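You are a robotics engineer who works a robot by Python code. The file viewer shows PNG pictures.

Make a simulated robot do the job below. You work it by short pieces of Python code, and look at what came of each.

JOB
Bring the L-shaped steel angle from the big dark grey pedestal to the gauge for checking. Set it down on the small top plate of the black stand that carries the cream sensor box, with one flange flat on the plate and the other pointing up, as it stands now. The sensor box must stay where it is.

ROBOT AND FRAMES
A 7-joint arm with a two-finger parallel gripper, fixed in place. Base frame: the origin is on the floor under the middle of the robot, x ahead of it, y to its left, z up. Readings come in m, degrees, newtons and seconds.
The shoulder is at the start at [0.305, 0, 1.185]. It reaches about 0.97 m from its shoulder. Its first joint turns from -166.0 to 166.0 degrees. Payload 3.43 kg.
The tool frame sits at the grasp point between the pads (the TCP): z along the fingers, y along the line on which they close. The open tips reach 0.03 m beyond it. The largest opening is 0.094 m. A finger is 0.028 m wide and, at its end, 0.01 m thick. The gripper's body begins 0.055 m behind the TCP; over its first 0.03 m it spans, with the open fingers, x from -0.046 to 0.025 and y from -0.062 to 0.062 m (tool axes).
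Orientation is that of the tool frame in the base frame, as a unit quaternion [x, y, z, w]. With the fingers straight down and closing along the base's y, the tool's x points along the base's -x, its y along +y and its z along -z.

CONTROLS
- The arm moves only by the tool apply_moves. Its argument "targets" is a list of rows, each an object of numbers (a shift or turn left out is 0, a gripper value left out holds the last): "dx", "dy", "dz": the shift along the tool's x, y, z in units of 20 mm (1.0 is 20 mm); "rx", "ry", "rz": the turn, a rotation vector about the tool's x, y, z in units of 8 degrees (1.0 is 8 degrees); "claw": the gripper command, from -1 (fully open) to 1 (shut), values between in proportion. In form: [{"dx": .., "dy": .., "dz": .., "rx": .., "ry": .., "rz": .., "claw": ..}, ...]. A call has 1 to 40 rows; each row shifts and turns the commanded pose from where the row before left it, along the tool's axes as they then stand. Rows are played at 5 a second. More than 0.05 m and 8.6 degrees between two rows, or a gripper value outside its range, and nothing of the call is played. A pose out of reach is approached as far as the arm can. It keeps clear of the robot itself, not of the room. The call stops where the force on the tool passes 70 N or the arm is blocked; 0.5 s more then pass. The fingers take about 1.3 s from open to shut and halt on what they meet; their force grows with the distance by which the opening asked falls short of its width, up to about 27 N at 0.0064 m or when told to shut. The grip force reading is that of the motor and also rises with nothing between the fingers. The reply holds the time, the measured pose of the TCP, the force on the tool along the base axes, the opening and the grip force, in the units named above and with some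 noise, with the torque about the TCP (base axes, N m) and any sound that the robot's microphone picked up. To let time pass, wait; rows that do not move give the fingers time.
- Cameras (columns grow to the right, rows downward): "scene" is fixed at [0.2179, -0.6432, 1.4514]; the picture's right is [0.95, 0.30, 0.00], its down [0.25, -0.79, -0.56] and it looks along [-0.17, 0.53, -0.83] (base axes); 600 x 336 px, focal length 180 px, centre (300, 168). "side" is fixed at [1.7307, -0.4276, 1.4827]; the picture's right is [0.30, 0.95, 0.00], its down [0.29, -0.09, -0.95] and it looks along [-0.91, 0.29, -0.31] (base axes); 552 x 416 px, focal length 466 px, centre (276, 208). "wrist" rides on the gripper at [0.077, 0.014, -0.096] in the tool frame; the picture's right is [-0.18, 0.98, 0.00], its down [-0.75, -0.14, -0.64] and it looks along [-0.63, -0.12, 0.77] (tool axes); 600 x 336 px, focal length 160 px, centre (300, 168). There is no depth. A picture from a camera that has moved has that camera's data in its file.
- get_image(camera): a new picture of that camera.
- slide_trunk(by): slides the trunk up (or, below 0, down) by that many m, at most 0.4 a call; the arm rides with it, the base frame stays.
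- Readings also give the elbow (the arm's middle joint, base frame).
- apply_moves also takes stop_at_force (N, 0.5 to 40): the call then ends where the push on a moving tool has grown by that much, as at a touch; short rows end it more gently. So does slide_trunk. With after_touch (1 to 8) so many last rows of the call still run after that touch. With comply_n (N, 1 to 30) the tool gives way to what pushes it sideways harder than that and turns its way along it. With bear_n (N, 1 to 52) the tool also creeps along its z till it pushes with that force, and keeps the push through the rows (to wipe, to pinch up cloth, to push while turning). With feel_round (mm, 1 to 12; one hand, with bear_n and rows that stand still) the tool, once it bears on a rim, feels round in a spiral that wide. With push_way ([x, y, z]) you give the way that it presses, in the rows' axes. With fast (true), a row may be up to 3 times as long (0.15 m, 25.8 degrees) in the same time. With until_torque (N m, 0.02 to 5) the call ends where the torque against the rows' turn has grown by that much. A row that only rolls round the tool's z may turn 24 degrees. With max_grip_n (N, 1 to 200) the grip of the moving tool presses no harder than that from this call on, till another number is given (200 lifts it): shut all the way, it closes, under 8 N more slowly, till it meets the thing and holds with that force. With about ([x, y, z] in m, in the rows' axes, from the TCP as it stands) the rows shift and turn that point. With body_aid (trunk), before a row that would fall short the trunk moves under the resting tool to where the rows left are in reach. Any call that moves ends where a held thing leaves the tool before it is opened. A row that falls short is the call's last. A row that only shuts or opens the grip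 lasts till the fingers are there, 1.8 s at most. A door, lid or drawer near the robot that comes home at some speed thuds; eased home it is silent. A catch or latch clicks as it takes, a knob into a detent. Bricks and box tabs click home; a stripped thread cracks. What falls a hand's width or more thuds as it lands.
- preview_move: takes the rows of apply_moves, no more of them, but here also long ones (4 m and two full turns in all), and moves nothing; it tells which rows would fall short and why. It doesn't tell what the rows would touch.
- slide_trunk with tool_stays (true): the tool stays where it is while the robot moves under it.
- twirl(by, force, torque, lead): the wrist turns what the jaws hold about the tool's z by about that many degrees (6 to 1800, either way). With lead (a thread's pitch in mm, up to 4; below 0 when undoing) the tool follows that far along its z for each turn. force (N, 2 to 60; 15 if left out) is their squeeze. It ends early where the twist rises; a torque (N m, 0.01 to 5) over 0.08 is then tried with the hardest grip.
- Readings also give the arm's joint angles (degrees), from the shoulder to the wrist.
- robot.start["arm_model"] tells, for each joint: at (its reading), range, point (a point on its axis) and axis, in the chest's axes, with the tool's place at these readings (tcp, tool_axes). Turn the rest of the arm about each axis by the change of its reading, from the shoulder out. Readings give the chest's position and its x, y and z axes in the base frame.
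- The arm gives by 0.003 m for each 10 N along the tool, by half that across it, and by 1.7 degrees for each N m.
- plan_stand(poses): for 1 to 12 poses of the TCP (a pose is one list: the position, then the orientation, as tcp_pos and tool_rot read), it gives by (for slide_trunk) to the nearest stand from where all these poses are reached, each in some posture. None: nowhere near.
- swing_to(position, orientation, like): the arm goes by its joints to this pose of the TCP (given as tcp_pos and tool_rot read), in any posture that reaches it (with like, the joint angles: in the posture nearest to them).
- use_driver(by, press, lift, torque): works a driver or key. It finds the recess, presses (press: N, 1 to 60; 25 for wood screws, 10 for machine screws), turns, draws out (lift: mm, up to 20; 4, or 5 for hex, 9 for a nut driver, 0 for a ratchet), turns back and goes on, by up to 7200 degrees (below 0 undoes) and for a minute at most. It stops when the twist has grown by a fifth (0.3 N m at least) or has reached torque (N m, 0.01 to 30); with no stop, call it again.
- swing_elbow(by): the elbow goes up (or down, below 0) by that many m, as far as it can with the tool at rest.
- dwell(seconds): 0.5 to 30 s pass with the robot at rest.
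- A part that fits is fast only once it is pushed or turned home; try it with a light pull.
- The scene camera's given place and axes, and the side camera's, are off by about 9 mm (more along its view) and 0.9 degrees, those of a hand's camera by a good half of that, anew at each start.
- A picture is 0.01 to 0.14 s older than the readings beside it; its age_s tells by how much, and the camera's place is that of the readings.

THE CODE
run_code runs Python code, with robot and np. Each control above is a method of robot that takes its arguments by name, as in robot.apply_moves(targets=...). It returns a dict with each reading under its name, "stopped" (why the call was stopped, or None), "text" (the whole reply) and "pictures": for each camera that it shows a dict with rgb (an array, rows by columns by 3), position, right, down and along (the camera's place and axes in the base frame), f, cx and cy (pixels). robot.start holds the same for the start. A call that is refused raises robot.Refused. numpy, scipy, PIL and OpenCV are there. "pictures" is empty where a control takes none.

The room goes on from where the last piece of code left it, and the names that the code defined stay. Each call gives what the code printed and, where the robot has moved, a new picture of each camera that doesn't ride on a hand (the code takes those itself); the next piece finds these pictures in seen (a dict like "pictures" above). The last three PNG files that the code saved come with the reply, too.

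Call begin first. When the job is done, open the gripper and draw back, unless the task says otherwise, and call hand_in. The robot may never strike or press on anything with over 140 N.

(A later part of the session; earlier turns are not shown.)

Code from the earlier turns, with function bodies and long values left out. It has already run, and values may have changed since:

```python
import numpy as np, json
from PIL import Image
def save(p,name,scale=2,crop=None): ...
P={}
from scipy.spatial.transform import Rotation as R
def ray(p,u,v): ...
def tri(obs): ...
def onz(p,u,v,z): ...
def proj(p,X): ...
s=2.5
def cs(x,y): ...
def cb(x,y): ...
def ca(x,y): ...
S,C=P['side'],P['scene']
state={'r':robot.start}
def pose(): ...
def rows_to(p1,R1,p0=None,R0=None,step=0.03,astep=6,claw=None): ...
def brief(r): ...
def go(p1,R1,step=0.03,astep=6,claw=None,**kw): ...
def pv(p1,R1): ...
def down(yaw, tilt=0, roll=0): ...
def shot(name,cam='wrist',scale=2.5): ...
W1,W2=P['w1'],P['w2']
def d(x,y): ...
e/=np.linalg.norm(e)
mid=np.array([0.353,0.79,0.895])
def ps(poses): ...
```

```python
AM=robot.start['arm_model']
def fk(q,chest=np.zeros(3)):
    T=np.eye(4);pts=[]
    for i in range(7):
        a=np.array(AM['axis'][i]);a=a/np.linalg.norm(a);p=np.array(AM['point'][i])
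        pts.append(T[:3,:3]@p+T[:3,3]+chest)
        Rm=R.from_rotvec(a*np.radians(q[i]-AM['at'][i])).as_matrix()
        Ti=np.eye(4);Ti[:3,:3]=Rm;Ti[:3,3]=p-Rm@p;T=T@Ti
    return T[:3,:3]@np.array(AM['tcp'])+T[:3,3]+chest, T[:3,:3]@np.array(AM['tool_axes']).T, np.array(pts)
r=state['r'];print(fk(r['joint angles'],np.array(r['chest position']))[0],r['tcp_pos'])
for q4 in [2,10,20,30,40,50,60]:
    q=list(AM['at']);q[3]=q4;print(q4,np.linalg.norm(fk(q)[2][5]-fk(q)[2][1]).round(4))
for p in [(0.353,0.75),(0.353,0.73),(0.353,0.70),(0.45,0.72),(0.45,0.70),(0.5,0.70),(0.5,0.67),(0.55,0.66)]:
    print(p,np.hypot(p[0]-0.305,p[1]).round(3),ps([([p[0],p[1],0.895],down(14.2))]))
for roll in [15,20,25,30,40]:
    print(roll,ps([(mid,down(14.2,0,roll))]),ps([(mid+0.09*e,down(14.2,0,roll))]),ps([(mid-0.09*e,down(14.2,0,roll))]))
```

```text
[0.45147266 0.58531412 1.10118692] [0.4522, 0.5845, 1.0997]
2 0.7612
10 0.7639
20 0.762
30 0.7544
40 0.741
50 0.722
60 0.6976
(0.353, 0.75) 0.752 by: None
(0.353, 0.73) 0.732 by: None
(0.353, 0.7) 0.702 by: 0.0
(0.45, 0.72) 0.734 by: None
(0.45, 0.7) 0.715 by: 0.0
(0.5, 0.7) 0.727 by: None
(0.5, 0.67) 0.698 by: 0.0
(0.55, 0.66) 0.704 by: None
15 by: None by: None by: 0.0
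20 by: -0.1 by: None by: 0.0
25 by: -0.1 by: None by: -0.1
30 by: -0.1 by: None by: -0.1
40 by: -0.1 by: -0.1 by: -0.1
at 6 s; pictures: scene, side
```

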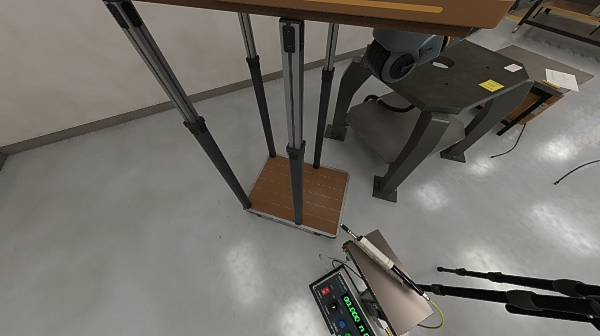

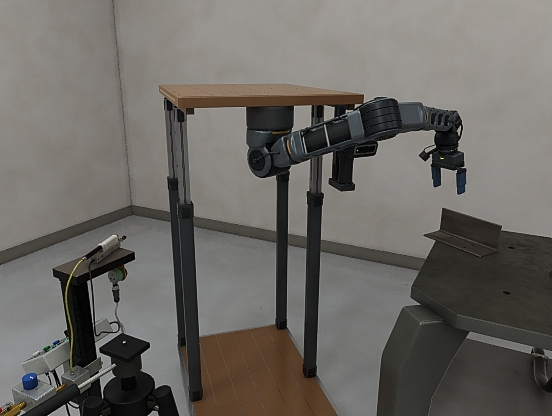

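```python
r=robot.swing_elbow(by=-0.15);state['r']=r;brief(r)
for Q,p in [(down(100,28),[0.39,0.68,1.06]),(down(14.2,0,25),[0.37,0.72,1.02]),(down(60,25,20),[0.39,0.70,1.03])]:
    pv(p,Q)
for nm,pp in [('W2',W2),('W1',W1)]:
    pass
print('edge',onz(W2,*d(738,3),0.812),onz(W2,*d(893,222),0.812),onz(W1,*d(640,3),0.812),onz(W1,*d(895,308),0.812),onz(S,*ca(210,400),0.812),onz(S,1029/s,717/s,0.812))
```

```text
stop None | p [0.4521, 0.5845, 1.1] q [0.762, -0.64, -0.08, -0.067] F [-0.4, 0.1, -0.4] M [0.0, 0.04, -0.02] w 0.0938 0.0 
  j [-29.6, 112.5, -96.7, 94.4, 107.5, -71.0, 22.3] elb [0.6119, 0.2188, 1.3369] chest [0.3073, 0.0018, 1.1848] t 6.8
would fall short: row 1, 2, 3 (row 1: the arm would meet the robot's body; short by 0.009 m and 1.0 degrees; another posture of the arm reaches the last pose; with body_aid the robot looks for a place from which the rows are in reach)
would fall short: row 2, 3, 4, 5, 6, 7, 8, 9, 10, 11 (row 2: the arm would meet the robot's body; short by 0.007 m and 3.0 degrees; another posture of the arm reaches the last pose; with body_aid the robot looks for a place from which the rows are in reach)
would fall short: row 2, 3, 4, 5, 6 (row 2: the arm would meet the robot's body; short by 0.012 m and 3.0 degrees; another posture of the arm reaches the last pose; with body_aid the robot looks for a place from which the rows are in reach)
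edge [0.4479 0.5252 0.812 ] [0.3098 0.6666 0.812 ] [0.5781 0.3943 0.812 ] [0.3422 0.6319 0.812 ] [0.3156 0.6786 0.812 ] [0.6247 0.3658 0.812 ]
at 7 s; pictures: scene, side
```

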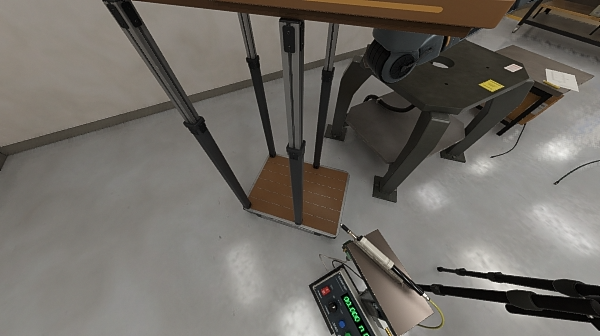

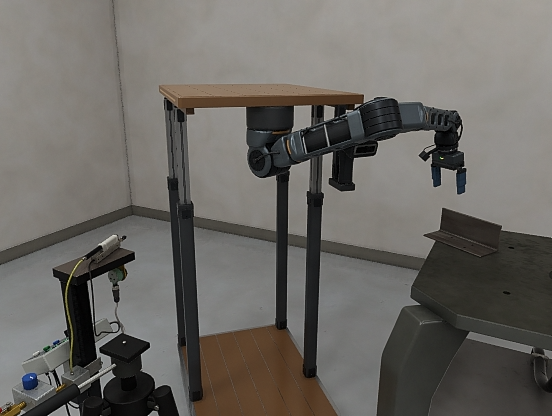

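```python
print(state['r']['text'])
def pvok(p1,R1):
    t=robot.preview_move(targets=rows_to(p1,R1,step=0.03,astep=6)[:40])['text'];print('PV:',t);return t.startswith('every row')
def sgo(p1,R1,**kw):
    if pvok(p1,R1): return go(p1,R1,**kw)
    print('not moved')
r=sgo([0.56,0.52,1.08],down(80,10))
if r:
    r=robot.swing_elbow(by=-0.15);state['r']=r;print(r['text'])
```

```text
time_s: 6.8
tcp_pos: [0.4521, 0.5845, 1.1]
tool_rot: [0.762, -0.64, -0.08, -0.067]
ft_force: [-0.4, 0.1, -0.4]
moment: [0.0, 0.04, -0.02]
grip_width: 0.0938
gripper_force: 0.0
joint angles: [-29.6, 112.5, -96.7, 94.4, 107.5, -71.0, 22.3]
elbow: [0.6119, 0.2188, 1.3369]
out of reach, approached as far as the arm can: row 1
trunk travel left (down, up): [-0.3, 0.19]
chest position: [0.3073, 0.0018, 1.1848]
chest axes: [[1.0, 0.0001, -0.0014], [-0.0001, 1.0, -0.0011], [0.0014, 0.0011, 1.0]]
PV: every row is in reach
stop None | p [0.5586, 0.5225, 1.0819] q [-0.641, 0.763, 0.056, 0.066] F [1.4, -0.5, -0.2] M [-0.01, 0.01, 0.0] w 0.0938 0.1 
  j [-16.3, 108.0, -92.8, 98.8, 101.8, -76.4, 34.7] elb [0.664, 0.1475, 1.3098] chest [0.3073, 0.0009, 1.1835] t 8.3
time_s: 9.8
tcp_pos: [0.5589, 0.5221, 1.0816]
tool_rot: [-0.641, 0.762, 0.056, 0.066]
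ft_force: [-0.2, 0.4, 0.8]
moment: [0.02, 0.0, -0.02]
grip_width: 0.0938
gripper_force: 0.2
joint angles: [-19.6, 86.1, -70.6, 98.7, 82.8, -101.7, 35.5]
elbow: [0.6698, 0.1699, 1.1633]
trunk travel left (down, up): [-0.3, 0.19]
chest position: [0.3071, 0.0005, 1.1791]
chest axes: [[1.0, -0.0001, -0.0015], [0.0001, 1.0, -0.001], [0.0015, 0.001, 1.0]]
at 10 s; pictures: scene, side
```

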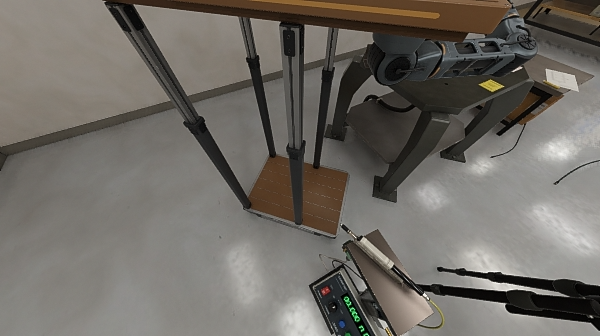

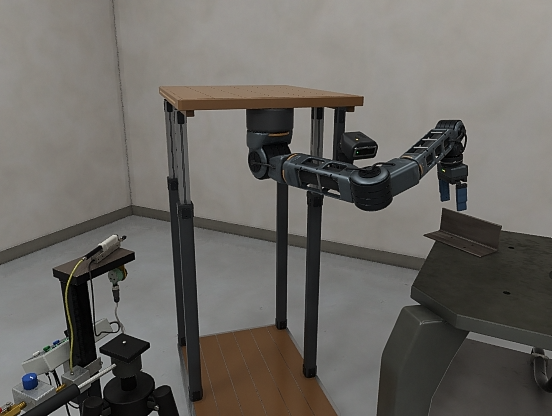

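```python
shot('w3')
r=sgo([0.42,0.68,1.03],down(95,28))
if r: shot('w4')
r=sgo([0.44,0.72,1.02],down(40,15,22))
if r: shot('w5')
```

```text
PV: every row is in reach
stop None | p [0.4209, 0.6794, 1.0291] q [0.715, -0.657, -0.177, -0.163] F [-0.8, -0.4, 0.4] M [0.0, 0.02, -0.01] w 0.0938 0.1 
  j [-38.0, 82.6, -76.0, 89.3, 68.1, -79.6, 30.2] elb [0.5966, 0.277, 1.1328] chest [0.3052, 0.0015, 1.1735] t 11.8
PV: would fall short: row 5, 6, 7, 8, 9 (row 5: the arm would meet the robot's body; short by 0.005 m and 5.0 degrees; another posture of the arm reaches the last pose; with body_aid the robot looks for a place from which the rows are in reach)
not moved
at 12 s; pictures: scene, side, w3.png, w4.png
```

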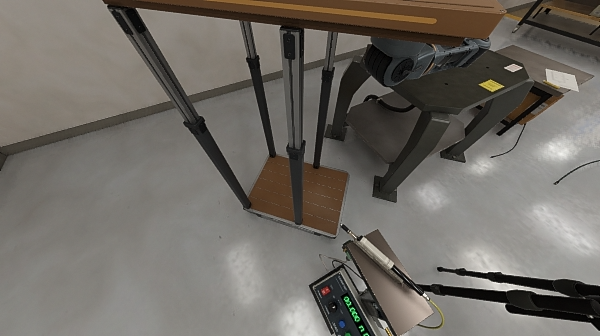

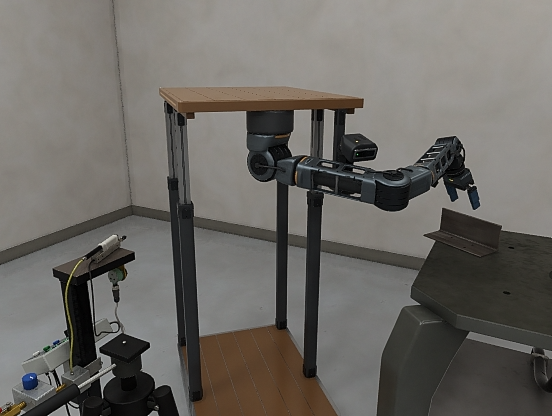

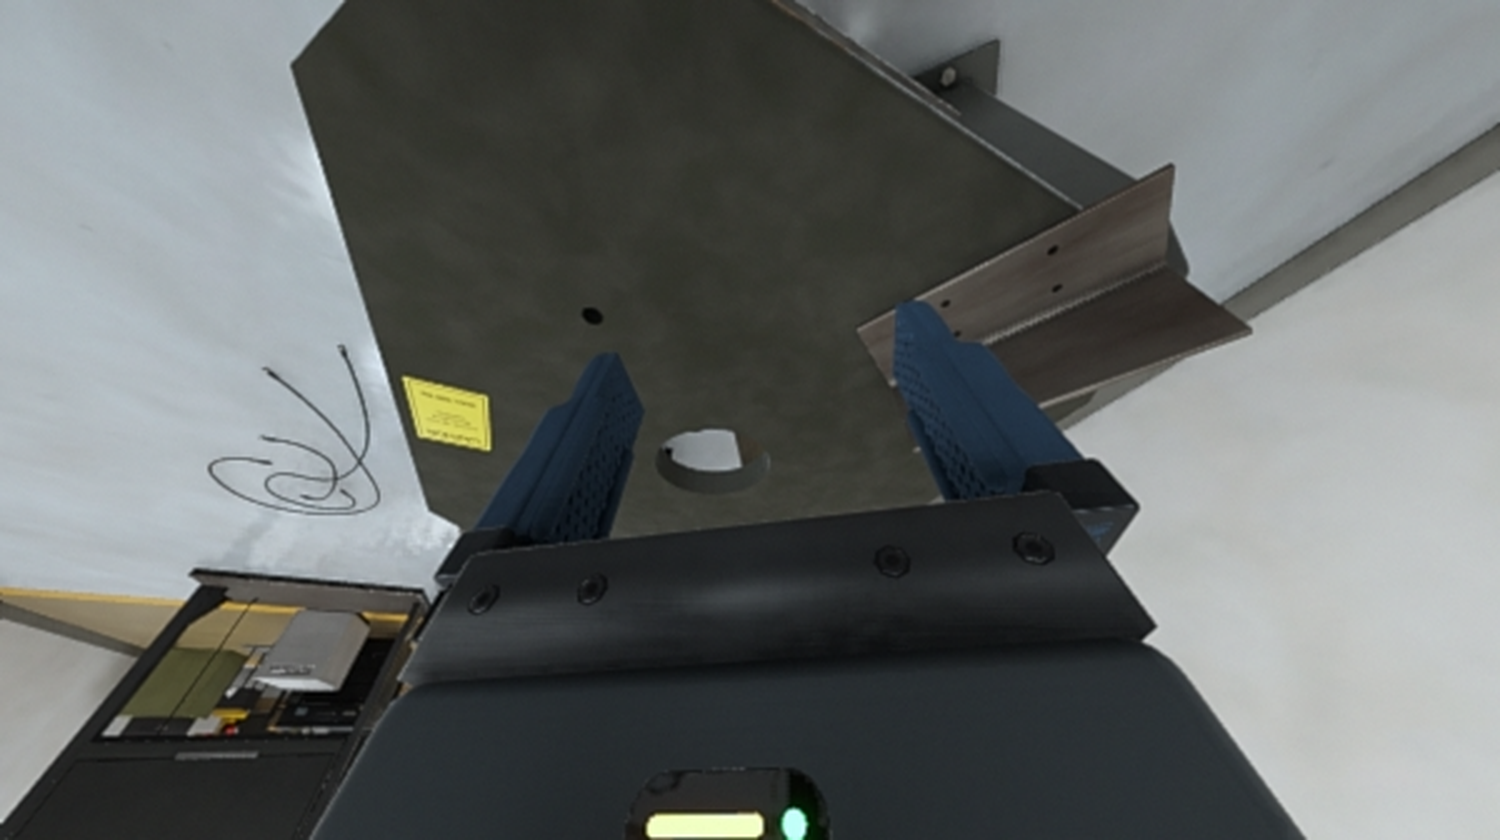

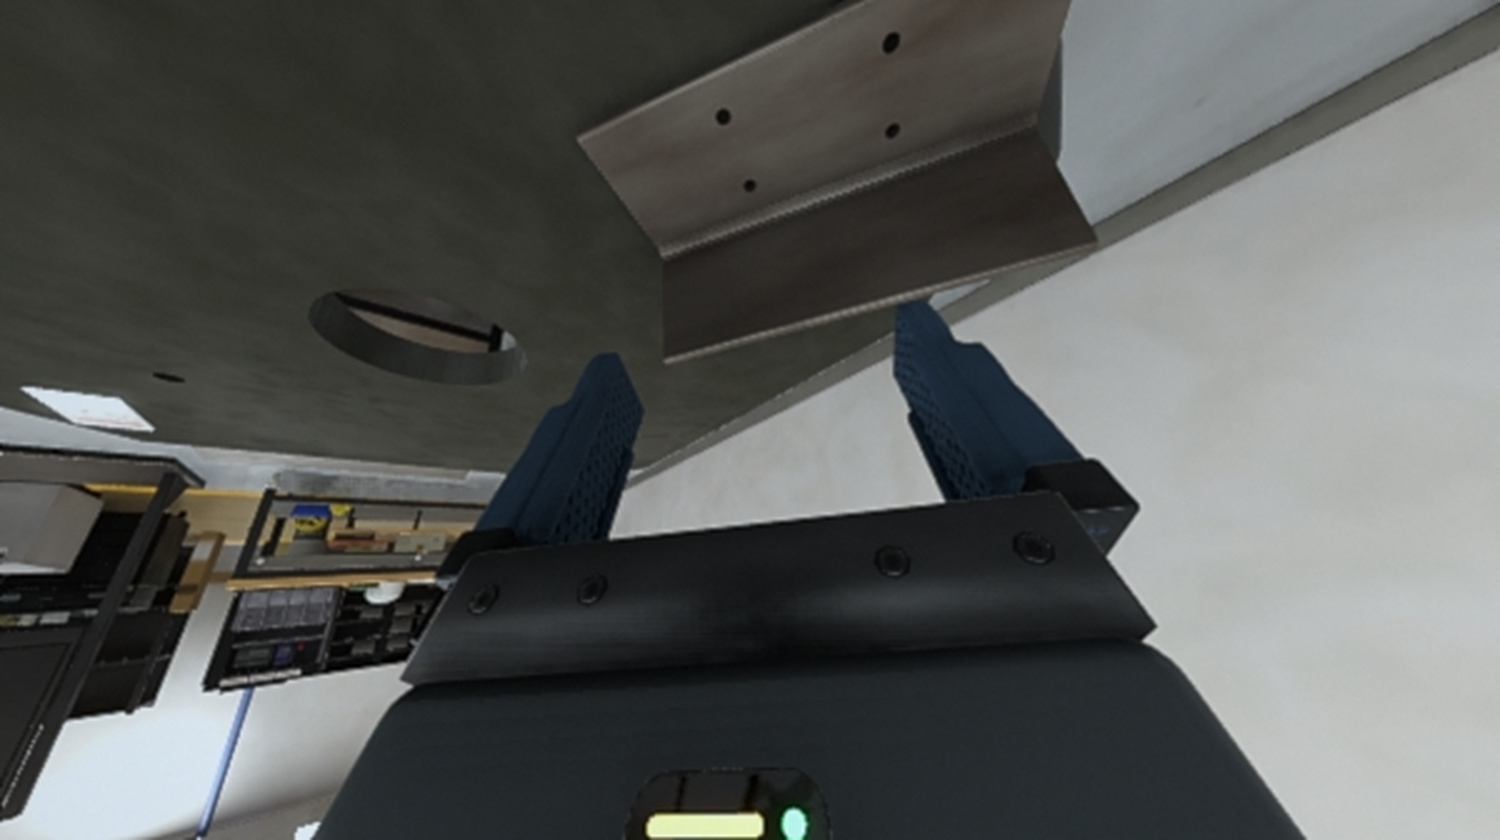

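```python
from scipy.optimize import least_squares
OBS={}
def add(name,**kw):
    OBS.setdefault(name,{}).update(kw)
add('toeP',side=ca(567,537),w1=d(749,379),w2=d(685,283),w3=d(857,329),w4=d(578,138))
add('toeM',side=ca(105,360),w1=d(975,325),w2=d(966,206),w3=d(1173,165))
add('topP',side=ca(733,289),w1=d(770,493),w2=d(716,421),w4=d(665,362))
add('topM',side=ca(260,143),w3=d(1251,331),w4=d(1097,243))
add('h1',side=ca(436,460),w1=d(820,378),w2=d(773,281),w3=d(945,303),w4=d(723,117))
add('h2',side=ca(497,442),w1=d(825,407),w2=d(782,317),w4=d(749,185))
add('h3',w2=d(869,256),w3=d(1052,250),w4=d(891,42))
add('h4',side=ca(335,381),w2=d(870,296),w3=d(1057,288),w4=d(892,131))
add('hole',side=d(1266,732),wrist=d(1128,194),w1=d(514,290),w2=d(345,159),w3=d(592,315))
add('hole2',wrist=d(1263,375),w1=d(402,477),w2=d(300,412),w4=d(168,377))
add('corner',side=d(1029,717),wrist=d(903,92))
add('corner2',side=d(1141,790),wrist=d(910,283),w3=d(291,66))
add('bolt',w1=d(877,232),w2=d(863,104),w3=d(948,76))
add('y1',wrist=d(1091,418),w1=d(262,355),w2=d(38,262),w3=d(417,437))
add('y2',wrist=d(1152,381),w1=d(347,395),w2=d(181,314),w3=d(491,451))
add('y3',wrist=d(1111,339),w1=d(369,335),w2=d(172,228),w3=d(490,395))
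add('y4',wrist=d(1051,381),w1=d(276,284),w3=d(402,376))
def kind(nm):
    p=P[nm]
    return 'side' if p['f']>400 else ('scene' if p['f']>170 else 'wrist')
CAL={k:np.zeros(7) for k in['wrist','side','scene']}
def corr(p,c):
    M=np.array([p['right'],p['down'],p['along']]).T
    u,_,vt=np.linalg.svd(M);M=u@vt
    M2=M@R.from_rotvec(c[3:6]).as_matrix()
    q=dict(p);q.update(position=np.array(p['position'])+M@c[:3],right=M2[:,0],down=M2[:,1],along=M2[:,2],f=p['f']*(1+c[6]));return q
def cam(nm): return corr(P[nm],CAL[kind(nm)])
def BA(verbose=True):
    names=list(OBS);X0=np.array([tri([(cam(k),*v) for k,v in OBS[nm].items()])[0] for nm in names])
    ks=list(CAL);sig={'wrist':np.array([.003]*3+[.006]*3+[.001]),'side':np.array([.006,.006,.012]+[.01]*3+[.001]),'scene':np.array([.006,.006,.012]+[.01]*3+[.001])}
    views=sorted({k for o in OBS.values() for k in o})
    def res(x,det=False):
        c={k:x[7*i:7*i+7] for i,k in enumerate(ks)};X=x[21:].reshape(-1,3)
        cams={v:corr(P[v],c[kind(v)]) for v in views};out=[];dd={}
        for nm,Xi in zip(names,X):
            for k,v in OBS[nm].items():
                rr=proj(cams[k],Xi)-v;out.append(rr/0.5);dd.setdefault(nm,{})[k]=round(float(np.linalg.norm(rr)),1)
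        if det: return dd
        return np.concatenate(out+[c[k]/sig[k] for k in ks])
    sol=least_squares(res,np.concatenate([CAL[k] for k in ks]+[X0.ravel()]),loss='soft_l1',f_scale=2,x_scale=0.01)
    for i,k in enumerate(ks): CAL[k]=sol.x[7*i:7*i+7];print(k,(CAL[k][:3]*1000).round(1),np.degrees(CAL[k][3:6]).round(2),CAL[k][6].round(4))
    X=dict(zip(names,sol.x[21:].reshape(-1,3)));dd=res(sol.x,True)
    if verbose:
        for nm in names: print(nm,X[nm].round(4),dd[nm])
    return X
X=BA()
print(np.linalg.norm(X['topP']-X['topM']),np.linalg.norm(X['toeP']-X['toeM']))
```

```text
wrist [-1.2 -0.7  3.1] [-0.18 -0.27 -0.06] 0.0001
side [ 4.9 -2.2  5.8] [ 0.22 -0.25 -0.19] 0.0001
scene [ 0. -0.  0.] [ 0. -0. -0.] -0.0
toeP [0.5086 0.7134 0.8288] {'side': 0.2, 'w1': 0.3, 'w2': 0.4, 'w3': 0.3, 'w4': 0.2}
toeM [0.2619 0.6482 0.8288] {'side': 0.1, 'w1': 0.6, 'w2': 0.3, 'w3': 0.1}
topP [0.4845 0.8074 0.9263] {'side': 0.2, 'w1': 0.3, 'w2': 0.4, 'w4': 0.2}
topM [0.2361 0.7438 0.9249] {'side': 0.2, 'w3': 0.5, 'w4': 0.5}
h1 [0.4239 0.7121 0.8312] {'side': 0.2, 'w1': 0.2, 'w2': 0.6, 'w3': 0.4, 'w4': 0.1}
h2 [0.4129 0.7555 0.8313] {'side': 0.0, 'w1': 0.1, 'w2': 0.3, 'w4': 0.1}
h3 [0.3351 0.6902 0.829 ] {'w2': 0.6, 'w3': 0.2, 'w4': 0.3}
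h4 [0.3245 0.7335 0.8309] {'side': 0.1, 'w2': 0.1, 'w3': 0.1, 'w4': 0.0}
hole [0.7478 0.6032 0.8264] {'side': 0.5, 'wrist': 0.1, 'w1': 0.7, 'w2': 0.7, 'w3': 0.7}
hole2 [1.0339 0.8874 0.8242] {'wrist': 0.2, 'w1': 0.1, 'w2': 0.9, 'w4': 0.4}
corner [0.6185 0.3665 0.8206] {'side': 0.3, 'wrist': 0.3}
corner2 [0.807  0.3835 0.8233] {'side': 0.5, 'wrist': 0.7, 'w3': 0.3}
bolt [ 0.1396  0.787  -0.0304] {'w1': 0.4, 'w2': 0.3, 'w3': 0.2}
y1 [1.0825 0.6795 0.8205] {'wrist': 0.5, 'w1': 0.5, 'w2': 0.4, 'w3': 1.0}
y2 [1.0161 0.736  0.8244] {'wrist': 0.2, 'w1': 0.4, 'w2': 0.1, 'w3': 0.3}
y3 [0.9328 0.6528 0.823 ] {'wrist': 0.4, 'w1': 0.8, 'w2': 0.3, 'w3': 0.3}
y4 [0.986 0.59  0.83 ] {'wrist': 0.1, 'w1': 0.2, 'w3': 0.2}
0.25639318772001646 0.25514253507939755
at 12 s; pictures: none, as the robot has not moved
```

```python
def path_rows(wps,step=0.04,astep=8):
    p0,R0=pose();rows=[];idx=[]
    for p1,R1 in wps:
        rows+=rows_to(p1,R1,p0,R0,step,astep);idx.append(len(rows));p0,R0=np.array(p1,float),R1
    return rows,idx
def pvp(wps,step=0.045,astep=8):
    rows,idx=path_rows(wps,step,astep)
    if len(rows)>40: rows,idx=path_rows(wps,0.1,20)
    t=robot.preview_move(targets=rows)['text'];print(idx,t[:260]);return t.startswith('every row')
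yawA=14.4
e=np.array([np.cos(np.radians(yawA)),np.sin(np.radians(yawA)),0]);n=np.array([-e[1],e[0],0])
top=(X['topP']+X['topM'])/2
print(top)
for tilt,roll in [(0,20),(0,30),(15,20),(-15,25)]:
    Q=down(yawA,tilt,roll);z=Q.as_matrix()[:,2]
    print(tilt,roll)
    pvp([(top+[0.04,-0.06,0.10],Q),(top-0.06*z,Q),(top,Q),(top+[0.11,-0.12,0],Q)])
o,dd=ray(cam('side'),*d(855,470));print([ (o+dd*(y-o[1])/dd[1]).round(3) for y in(0.25,0.3,0.35)])
```

```text
[0.36027885 0.77559717 0.92560367]
0 20
[11, 13, 15, 19] would fall short: row 3, 4, 5, 6, 7, 8, 9, 10, 11, 12, 13, 14, 15, 19 (row 3: the arm would meet the robot's body; short by 0.003 m and 6.0 degrees; another posture of the arm reaches the last pose; with body_aid the robot looks for a place from which the rows
0 30
[11, 13, 15, 19] would fall short: row 5, 6, 7, 8, 9, 10, 11, 12, 13, 14, 15 (row 5: the arm would meet the robot's body; short by 0.004 m and 7.0 degrees; another posture of the arm reaches the last pose; with body_aid the robot looks for a place from which the rows are in re
15 20
[10, 12, 14, 18] would fall short: row 3, 4, 5, 6, 7, 8, 9, 10, 12, 13, 14 (row 3: the arm would meet the robot's body; short by 0.004 m and 7.0 degrees; another posture of the arm reaches the last pose; with body_aid the robot looks for a place from which the rows are in reac
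-15 25
[12, 14, 16, 20] would fall short: row 3, 4, 5, 6, 7, 8, 9, 10, 11, 12, 13, 14, 15, 16, 20 (row 3: the arm would meet the robot's body; short by 0.003 m and 6.0 degrees; another posture of the arm reaches the last pose; with body_aid the robot looks for a place from which the 
[array([0.339, 0.25 , 1.072]), array([0.236, 0.3  , 1.041]), array([0.132, 0.35 , 1.011])]
at 12 s; pictures: scene, side
```

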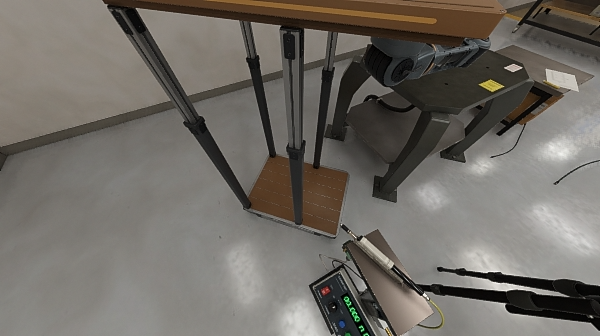

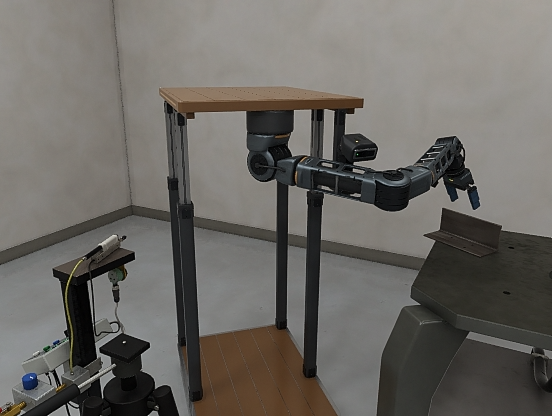

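```python
for roll in [35,45,55]:
  for off in [0,0.04]:
    Q=down(yawA,0,roll);z=Q.as_matrix()[:,2];T=top+off*e
    print('pinch',roll,off,(T-0.205*z).round(3),end=' ')
    pvp([(T+[0.04,-0.06,0.08],Q),(T-0.06*z,Q),(T,Q),(T+[0.11,-0.12,0],Q)])
for tilt in [30,38,45,55]:
  for off in [0,0.02]:
    Q=down(yawA+90,tilt,0);z=Q.as_matrix()[:,2];T=top+off*e+0.02*n
    print('hook',tilt,off,(T-0.205*z).round(3),end=' ')
    pvp([(T+[0.0,-0.0,0.06],Q),(T,Q),(T+[0.11,-0.12,0],Q)])
```

```text
pinch 35 0 [0.39  0.662 1.094] [11, 13, 15, 19] would fall short: row 12, 13, 14, 15 (row 12: the arm would meet the robot's body; short by 0.024 m and 0.0 degrees; another posture of the arm reaches the last pose; with body_aid the robot looks for a place from which the rows are in reach)
pinch 35 0.04 [0.428 0.672 1.094] [11, 13, 15, 19] would fall short: row 12, 13, 14, 15 (row 12: the arm would meet the robot's body; short by 0.014 m and 0.0 degrees; another posture of the arm reaches the last pose; with body_aid the robot looks for a place from which the rows are in reach)
pinch 45 0 [0.396 0.635 1.071] [11, 13, 15, 19] would fall short: row 12, 14, 15 (row 12: the arm would meet the robot's body; short by 0.008 m and 0.0 degrees; another posture of the arm reaches the last pose; with body_aid the robot looks for a place from which the rows are in reach)
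pinch 45 0.04 [0.435 0.645 1.071] [11, 13, 15, 19] would fall short: row 12, 15 (row 12: the arm would meet the robot's body; short by 0.024 m and 0.0 degrees; another posture of the arm reaches the last pose; with body_aid the robot looks for a place from which the rows are in reach)
pinch 55 0 [0.402 0.613 1.043] [11, 13, 15, 19] every row is in reach
pinch 55 0.04 [0.441 0.623 1.043] [11, 13, 15, 19] would fall short: row 15 (row 15: the arm would meet the robot's body; short by 0.02 m and 0.0 degrees; another posture of the arm reaches the last pose; with body_aid the robot looks for a place from which the rows are in reach)
hook 30 0 [0.381 0.696 1.103] [4, 6, 10] would fall short: row 1, 2, 3, 4 (row 1: the arm would meet the robot's body; short by 0.019 m and 1.0 degrees; another posture of the arm reaches the last pose; with body_aid the robot looks for a place from which the rows are in reach)
hook 30 0.02 [0.4   0.701 1.103] [4, 6, 10] would fall short: row 1, 2, 3, 4 (row 1: the arm would meet the robot's body; short by 0.018 m and 1.0 degrees; another posture of the arm reaches the last pose; with body_aid the robot looks for a place from which the rows are in reach)
hook 38 0 [0.387 0.673 1.087] [4, 6, 10] would fall short: row 1, 2, 3, 4 (row 1: the arm would meet the robot's body; short by 0.012 m and 1.0 degrees; another posture of the arm reaches the last pose; with body_aid the robot looks for a place from which the rows are in reach)
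hook 38 0.02 [0.406 0.678 1.087] [4, 6, 10] would fall short: row 1, 2, 3, 4 (row 1: the arm would meet the robot's body; short by 0.01 m and 1.0 degrees; another posture of the arm reaches the last pose; with body_aid the robot looks for a place from which the rows are in reach)
hook 45 0 [0.391 0.655 1.071] [4, 6, 10] would fall short: row 1, 2, 3, 4 (row 1: the arm would meet the robot's body; short by 0.01 m and 1.0 degrees; another posture of the arm reaches the last pose; with body_aid the robot looks for a place from which the rows are in reach)
hook 45 0.02 [0.411 0.66  1.071] [4, 6, 10] would fall short: row 1, 2, 3, 4 (row 1: the arm would meet the robot's body; short by 0.007 m and 1.0 degrees; another posture of the arm reaches the last pose; with body_aid the robot looks for a place from which the rows are in reach)
hook 55 0 [0.397 0.632 1.043] [4, 6, 10] would fall short: row 2, 3, 4 (row 2: the arm would meet the robot's body; short by 0.033 m and 7.0 degrees; another posture of the arm reaches the last pose; with body_aid the robot looks for a place from which the rows are in reach)
hook 55 0.02 [0.416 0.637 1.043] [4, 6, 10] would fall short: row 2, 3, 4 (row 2: the arm would meet the robot's body; short by 0.02 m and 4.0 degrees; another posture of the arm reaches the last pose; with body_aid the robot looks for a place from which the rows are in reach)
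at 12 s; pictures: scene, side
```

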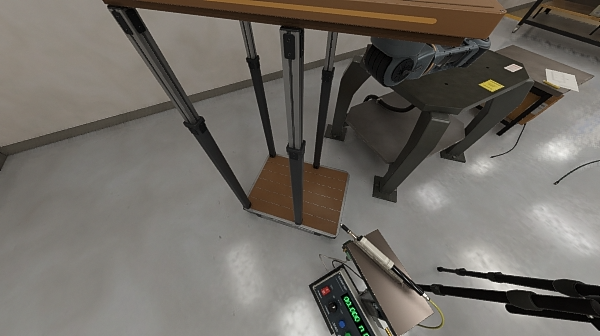

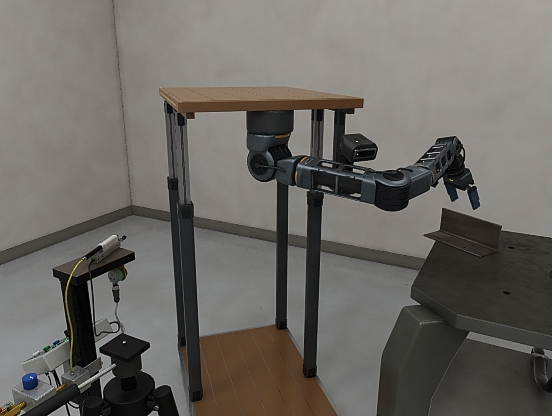

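```python
r=robot.swing_elbow(by=-0.10);state['r']=r;brief(r)
for roll in [20,25,30,35]:
  for off in [0]:
    Q=down(yawA,0,roll);z=Q.as_matrix()[:,2];T=top+off*e
    print('pinch',roll,off,(T-0.205*z).round(3),end=' ')
    pvp([(T+[0.04,-0.06,0.08],Q),(T-0.06*z,Q),(T,Q),(T+[0.11,-0.12,0],Q)])
for tilt in [30,38]:
  for off in [0]:
    Q=down(yawA+90,tilt,0);z=Q.as_matrix()[:,2];T=top+off*e+0.02*n
    print('hook',tilt,off,(T-0.205*z).round(3),end=' ')
    pvp([(T+[0.0,-0.0,0.06],Q),(T,Q),(T+[0.11,-0.12,0],Q)])
```

```text
stop None | p [0.4205, 0.6797, 1.0289] q [0.714, -0.657, -0.178, -0.163] F [0.3, 0.1, 0.0] M [-0.02, 0.0, 0.01] w 0.0938 0.1 
  j [-38.5, 80.3, -73.7, 89.4, 65.9, -81.4, 29.3] elb [0.5947, 0.2776, 1.1208] chest [0.3068, 0.0018, 1.1754] t 12.6
pinch 20 0 [0.378 0.708 1.118] [11, 13, 15, 19] would fall short: row 2, 3, 4, 5, 6, 7, 8, 9, 10, 11, 12, 13, 14, 15, 19 (row 2: the arm would meet the robot's body; short by 0.002 m and 3.0 degrees; another posture of the arm reaches the last pose; with body_aid the robot looks for a place from which the r
pinch 25 0 [0.382 0.692 1.111] [11, 13, 15, 19] would fall short: row 4, 5, 6, 7, 8, 9, 10, 11, 12, 13, 14, 15 (row 4: the arm would meet the robot's body; short by 0.004 m and 6.0 degrees; another posture of the arm reaches the last pose; with body_aid the robot looks for a place from which the rows are in
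pinch 30 0 [0.386 0.676 1.103] [11, 13, 15, 19] would fall short: row 5, 6, 7, 8, 9, 10, 11, 12, 13, 14, 15 (row 5: the arm would meet the robot's body; short by 0.002 m and 3.0 degrees; another posture of the arm reaches the last pose; with body_aid the robot looks for a place from which the rows are in re
pinch 35 0 [0.39  0.662 1.094] [11, 13, 15, 19] would fall short: row 12, 13, 14, 15 (row 12: the arm would meet the robot's body; short by 0.023 m and 0.0 degrees; another posture of the arm reaches the last pose; with body_aid the robot looks for a place from which the rows are in reach)
hook 30 0 [0.381 0.696 1.103] [4, 6, 10] would fall short: row 1, 2, 3, 4 (row 1: the arm would meet the robot's body; short by 0.022 m and 2.0 degrees; another posture of the arm reaches the last pose; with body_aid the robot looks for a place from which the rows are in reach)
hook 38 0 [0.387 0.673 1.087] [4, 6, 10] would fall short: row 1, 2, 3, 4 (row 1: the arm would meet the robot's body; short by 0.022 m and 2.0 degrees; another posture of the arm reaches the last pose; with body_aid the robot looks for a place from which the rows are in reach)
at 13 s; pictures: scene, side
```

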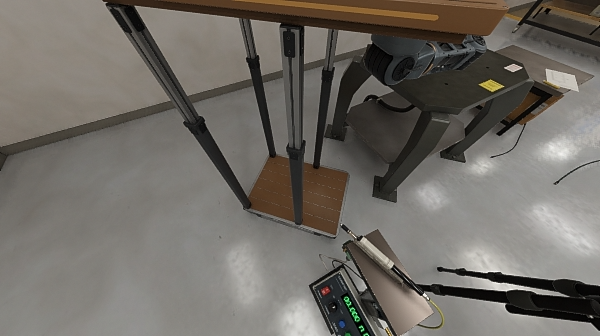

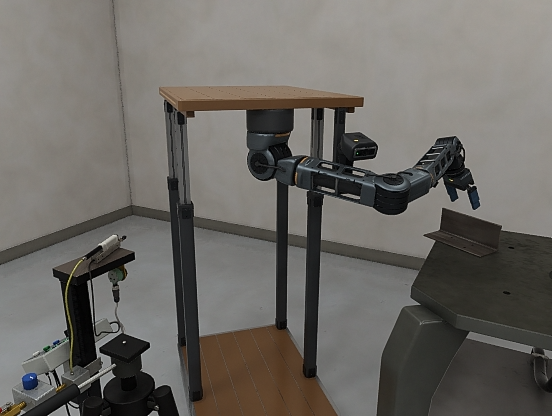

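```python
print(state['r']['text'])
p=shot('s3','side');save(p,'a.png',6,(240,80,500,240))
Q=down(yawA+90,30,0);z=Q.as_matrix()[:,2]
for W in [(0.45,0.60,1.15),(0.45,0.65,1.15),(0.45,0.69,1.13),(0.40,0.62,1.12),(0.40,0.66,1.12),(0.40,0.70,1.12),(0.5,0.68,1.12),(0.55,0.66,1.12)]:
    rows,idx=path_rows([(np.array(W)+0.205*z,Q)],0.01,2)
    rows=rows[:34]+[dict(dx=0.0)]*6
    print(W,len(rows),robot.preview_move(targets=rows)['text'][:170])
```

```text
time_s: 12.6
tcp_pos: [0.4205, 0.6797, 1.0289]
tool_rot: [0.714, -0.657, -0.178, -0.163]
ft_force: [0.3, 0.1, 0.0]
moment: [-0.02, 0.0, 0.01]
grip_width: 0.0938
gripper_force: 0.1
joint angles: [-38.5, 80.3, -73.7, 89.4, 65.9, -81.4, 29.3]
elbow: [0.5947, 0.2776, 1.1208]
out of reach, approached as far as the arm can: row 1
trunk travel left (down, up): [-0.289, 0.201]
chest position: [0.3068, 0.0018, 1.1754]
chest axes: [[1.0, 0.0, -0.0014], [0.0, 1.0, -0.0013], [0.0014, 0.0013, 1.0]]
(0.45, 0.6, 1.15) 12 every row is in reach
(0.45, 0.65, 1.15) 15 would fall short: row 3, 4, 5, 6, 7, 8, 9 (row 3: the arm would meet the robot's body; short by 0.006 m and 1.0 degrees; another posture of the arm reaches the last pose;
(0.45, 0.69, 1.13) 20 would fall short: row 3, 4, 5, 6, 7, 8, 9, 10, 11, 12, 13, 14 (row 3: the arm would meet the robot's body; short by 0.009 m and 1.0 degrees; another posture of the arm re
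(0.4, 0.62, 1.12) 17 would fall short: row 5, 6, 7, 8, 9, 10, 11 (row 5: the arm would meet the robot's body; short by 0.008 m and 1.0 degrees; another posture of the arm reaches the last pos
(0.4, 0.66, 1.12) 19 would fall short: row 3, 4, 5, 6, 7, 8, 9, 10, 11, 12, 13 (row 3: the arm would meet the robot's body; short by 0.01 m and 1.0 degrees; another posture of the arm reaches
(0.4, 0.7, 1.12) 22 would fall short: row 2, 3, 4, 5, 6, 7, 8, 9, 10, 11, 12, 13, 14, 15, 16 (row 2: the arm would meet the robot's body; short by 0.007 m and 0.0 degrees; another posture of
(0.5, 0.68, 1.12) 21 would fall short: row 5, 6, 7, 8, 9, 10, 11, 12, 13, 14, 15 (row 5: the arm would meet the robot's body; short by 0.009 m and 1.0 degrees; another posture of the arm reac
(0.55, 0.66, 1.12) 22 would fall short: row 11, 12, 13, 14, 15, 16 (row 11: the arm would meet the robot's body; short by 0.006 m and 0.0 degrees; no clear posture reaches the last pose from h
at 13 s; pictures: scene, side, s3.png, a.png
```

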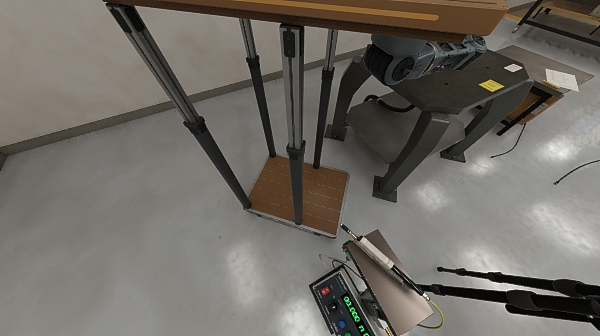

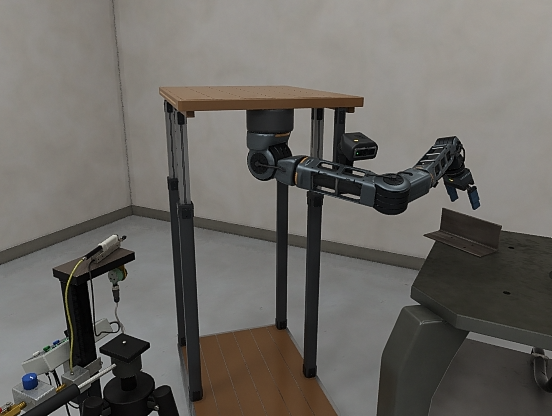

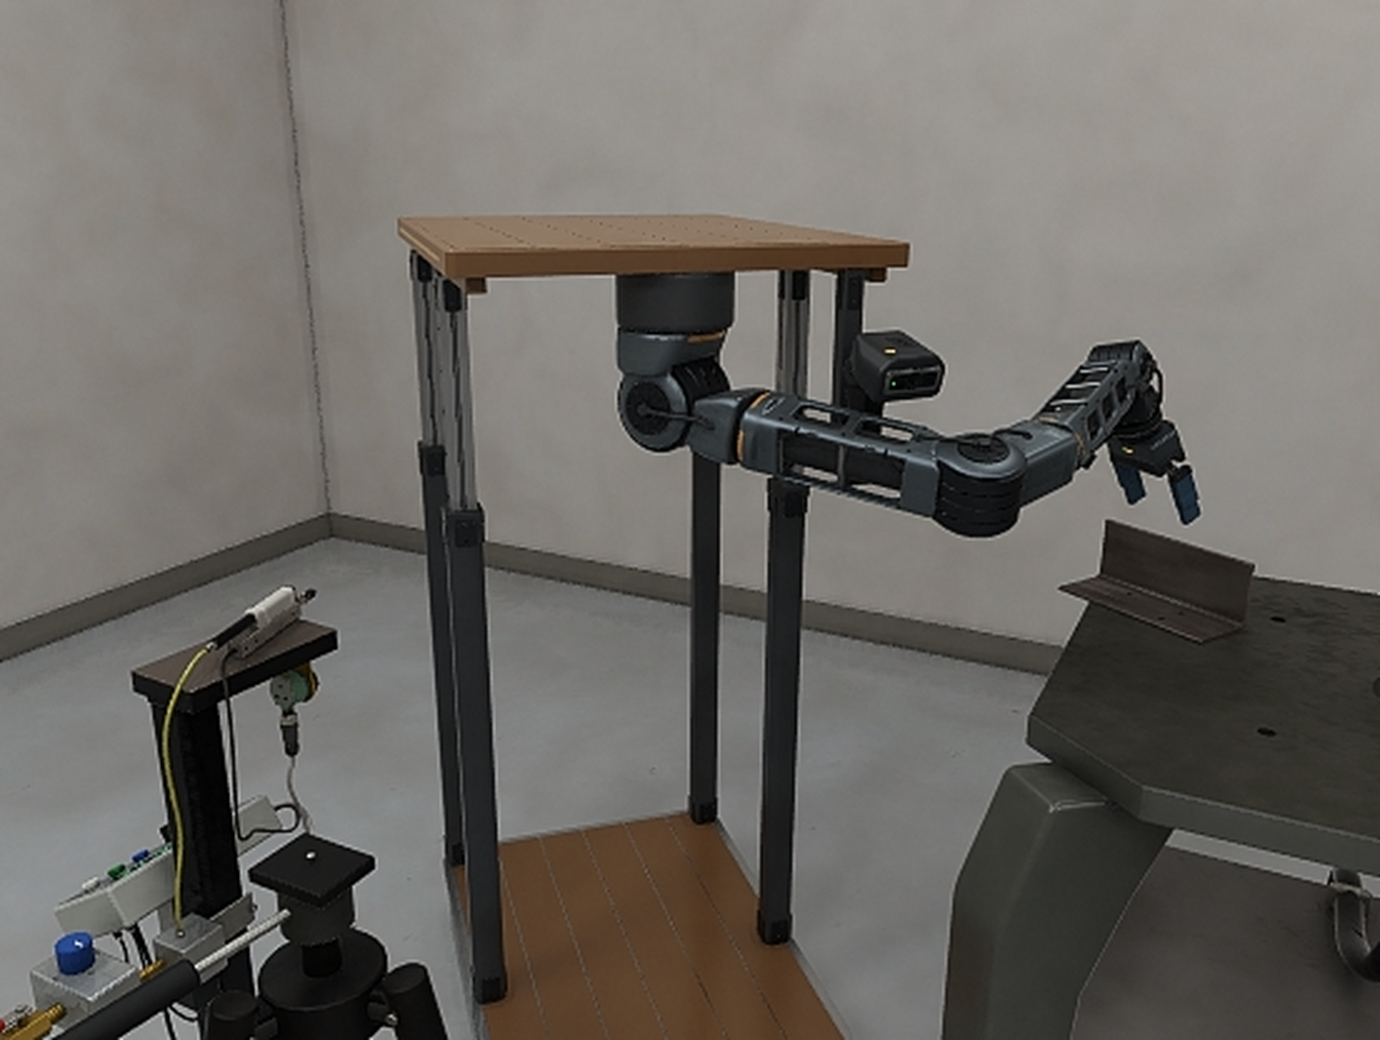

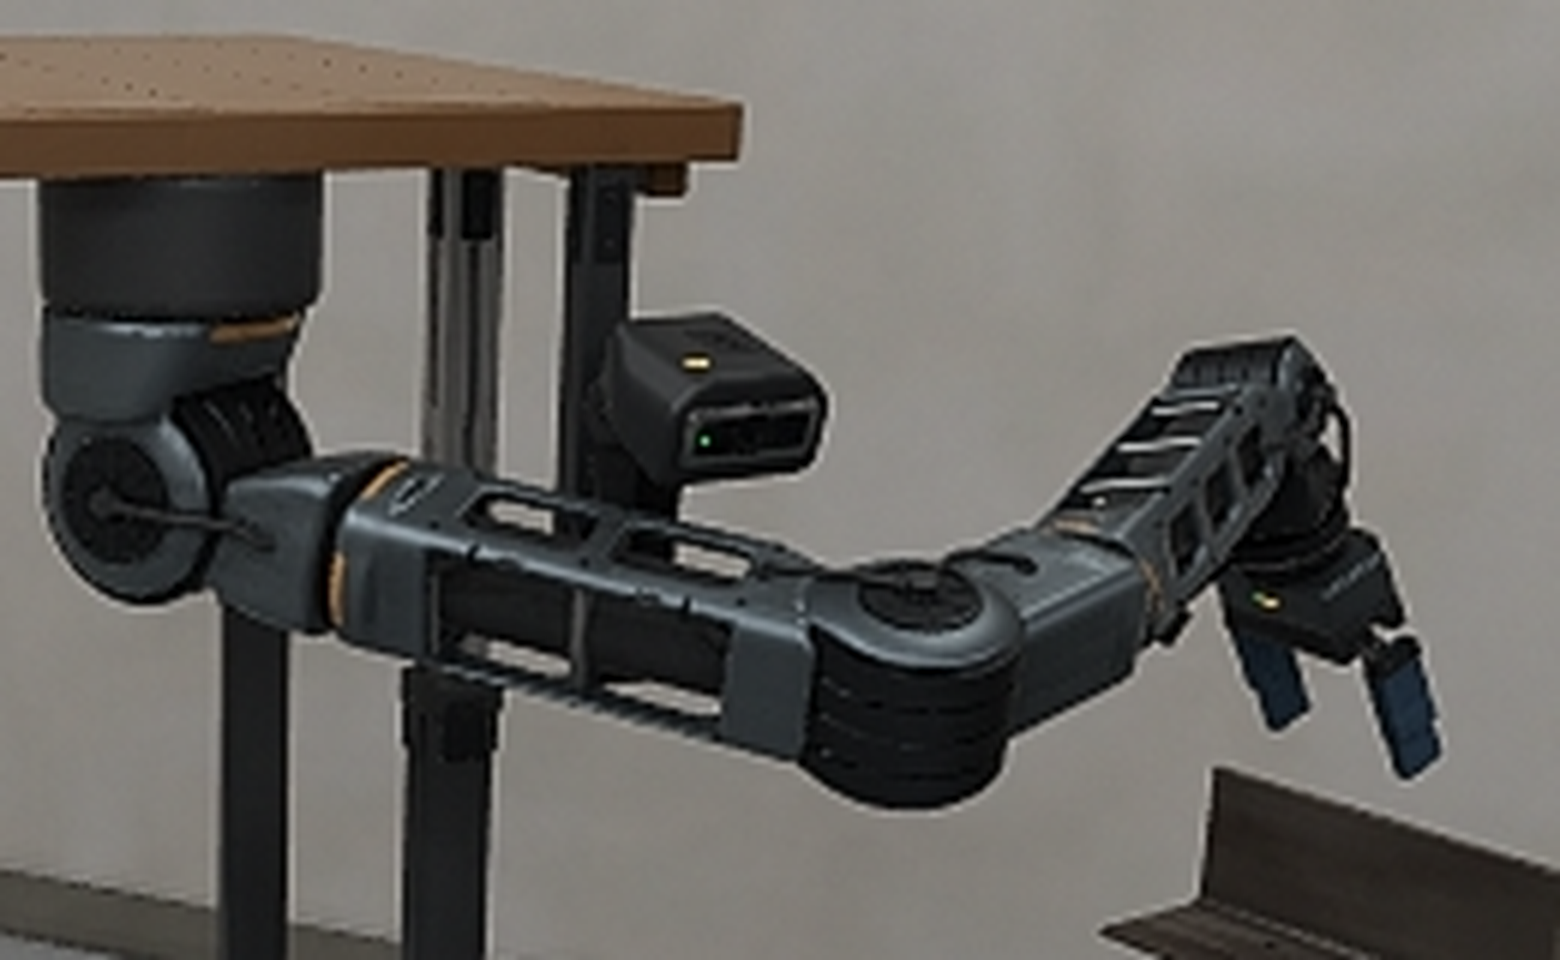

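```python
r=sgo([0.50,0.64,1.03],down(80,28))
if r:
    r=robot.slide_trunk(by=0.11,tool_stays=True);state['r']=r;brief(r)
    r=robot.swing_elbow(by=-0.12);state['r']=r;print(r['text'])
for roll in [20,25,30,35]:
  for off in [0]:
    Q=down(yawA,0,roll);z=Q.as_matrix()[:,2];T=top+off*e
    print('pinch',roll,off,(T-0.205*z).round(3),end=' ')
    pvp([(T+[0.04,-0.06,0.08],Q),(T-0.06*z,Q),(T,Q),(T+[0.11,-0.12,0],Q)])
for tilt in [30,38]:
  for off in [0]:
    Q=down(yawA+90,tilt,0);z=Q.as_matrix()[:,2];T=top+off*e+0.02*n
    print('hook',tilt,off,(T-0.205*z).round(3),end=' ')
    pvp([(T+[0.0,-0.0,0.06],Q),(T,Q),(T+[0.11,-0.12,0],Q)])
```

```text
PV: every row is in reach
stop None | p [0.501, 0.6392, 1.0298] q [-0.624, 0.742, 0.158, 0.186] F [0.2, -0.4, 0.8] M [0.03, 0.0, -0.01] w 0.0938 0.0 
  j [-29.7, 78.7, -74.3, 95.0, 61.4, -84.6, 39.7] elb [0.631, 0.2309, 1.1211] chest [0.3058, 0.0013, 1.1855] t 13.7
stop None | p [0.5009, 0.6405, 1.03] q [-0.624, 0.742, 0.157, 0.185] F [0.4, -1.0, 0.0] M [-0.01, 0.01, 0.05] w 0.0938 0.0 
  j [-28.4, 70.8, -81.4, 93.7, 53.5, -77.2, 39.4] elb [0.6214, 0.2153, 1.1659] chest [0.3074, 0.0014, 1.2925] t 16.0
time_s: 17.4
tcp_pos: [0.5, 0.6404, 1.0299]
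tool_rot: [-0.625, 0.742, 0.158, 0.185]
ft_force: [0.0, -0.4, 0.4]
moment: [0.0, 0.01, -0.01]
grip_width: 0.0938
gripper_force: 0.0
joint angles: [-39.0, 49.4, -51.1, 93.7, 32.7, -95.0, 20.5]
elbow: [0.5338, 0.2271, 1.0493]
trunk travel left (down, up): [-0.41, 0.08]
chest position: [0.307, 0.0005, 1.2938]
chest axes: [[1.0, -0.0002, -0.0014], [0.0002, 1.0, -0.0011], [0.0014, 0.0011, 1.0]]
pinch 20 0 [0.378 0.708 1.118] [9, 11, 13, 17] every row is in reach
pinch 25 0 [0.382 0.692 1.111] [9, 11, 13, 17] every row is in reach
pinch 30 0 [0.386 0.676 1.103] [9, 11, 13, 17] every row is in reach
pinch 35 0 [0.39  0.662 1.094] [9, 11, 13, 17] every row is in reach
hook 30 0 [0.381 0.696 1.103] [5, 7, 11] every row is in reach
hook 38 0 [0.387 0.673 1.087] [5, 7, 11] every row is in reach
at 17 s; pictures: scene, side
```

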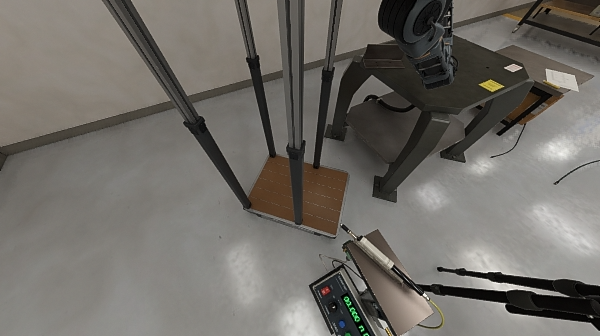

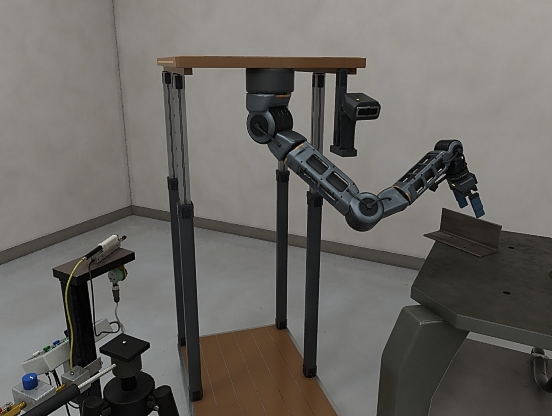

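```python
for tilt in [0,12]:
  for roll in [8,12,16,20]:
    Q=down(yawA,tilt,roll);z=Q.as_matrix()[:,2];T=top
    print('pinch',tilt,roll,(T-0.205*z).round(3),end=' ')
    pvp([(T+[0.04,-0.06,0.08],Q),(T-0.05*z,Q),(T,Q),(T+[0.15,-0.15,0],Q)])
Q=down(yawA)
for xy in [(0.45,0.68),(0.48,0.65),(0.52,0.62),(0.56,0.58)]:
    print(xy,end=' ');pvp([([*xy,1.0],Q),([*xy,0.90],Q),([*xy,1.05],Q)])
```

```text
pinch 0 8 [0.367 0.748 1.129] [9, 11, 13, 18] would fall short: row 13 (row 13: the arm would meet the robot's body; short by 0.025 m and 0.0 degrees; another posture of the arm reaches the last pose; with body_aid the robot looks for a place from which the rows are in reach)
pinch 0 12 [0.371 0.734 1.126] [9, 11, 13, 18] every row is in reach
pinch 0 16 [0.374 0.721 1.123] [9, 11, 13, 18] every row is in reach
pinch 0 20 [0.378 0.708 1.118] [9, 11, 13, 18] every row is in reach
pinch 12 8 [0.326 0.737 1.124] [9, 11, 13, 18] every row is in reach
pinch 12 12 [0.33  0.724 1.122] [9, 11, 13, 18] every row is in reach
pinch 12 16 [0.335 0.711 1.118] [8, 10, 12, 17] every row is in reach
pinch 12 20 [0.339 0.698 1.114] [8, 10, 12, 17] every row is in reach
(0.45, 0.68) [9, 12, 16] every row is in reach
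(0.48, 0.65) [9, 12, 16] every row is in reach
(0.52, 0.62) [9, 12, 16] every row is in reach
(0.56, 0.58) [9, 12, 16] every row is in reach
at 17 s; pictures: scene, side
```

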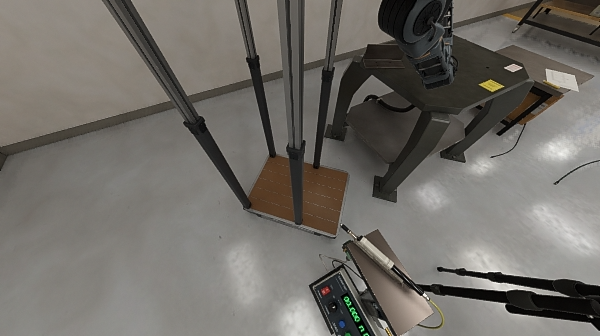

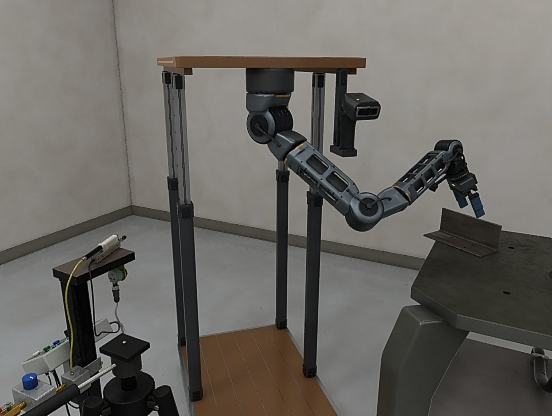

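```python
def gop(wps,step=0.02,astep=5,**kw):
    rows,idx=path_rows(wps,step,astep)
    for i in range(0,len(rows),40):
        t=robot.preview_move(targets=rows[i:i+40])['text']
        if not t.startswith('every row'): print('PV',t,'\nnot moved');return None
        r=robot.apply_moves(targets=rows[i:i+40],**kw);state['r']=r
        if r['stopped'] or 'out of reach' in r['text']: print(r['text']);break
    brief(r);return r
Qp=down(yawA,0,16);zp=Qp.as_matrix()[:,2];yp=Qp.as_matrix()[:,1]
r=gop([(top+[0.04,-0.06,0.09],Qp),(top-0.065*zp,Qp)])
def overlay(nm,pts,out,scale=2.5,lines=(),crop=None):
    from PIL import ImageDraw
    c=cam(nm);im=Image.fromarray(np.asarray(P[nm]['rgb']).astype(np.uint8))
    off=np.zeros(2)
    if crop: im=im.crop(crop);off=np.array(crop[:2])
    im=im.resize((int(im.width*scale),int(im.height*scale)),Image.LANCZOS);dr=ImageDraw.Draw(im)
    for X_ in pts:
        u,v=(proj(c,X_)-off)*scale;dr.ellipse([u-3,v-3,u+3,v+3],outline=(255,0,0))
    for a,b in lines:
        dr.line([*((proj(c,a)-off)*scale),*((proj(c,b)-off)*scale)],fill=(0,255,0))
    im.save(out)
shot('w5');overlay('w5',[X[k] for k in ['toeP','toeM','topP','topM','h1','h2','h3','h4']]+[top],'w5.png')
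```

```text
stop None | p [0.3659, 0.759, 0.9872] q [-0.122, 0.983, 0.137, -0.015] F [1.0, 0.7, -1.4] M [0.04, 0.01, -0.02] w 0.0938 0.2 
  j [-105.8, 67.2, 59.4, 53.4, -42.8, -86.4, 47.8] elb [0.2334, 0.3742, 1.1584] chest [0.3069, 0.002, 1.2951] t 23.9
at 24 s; pictures: scene, side, w5.png
```

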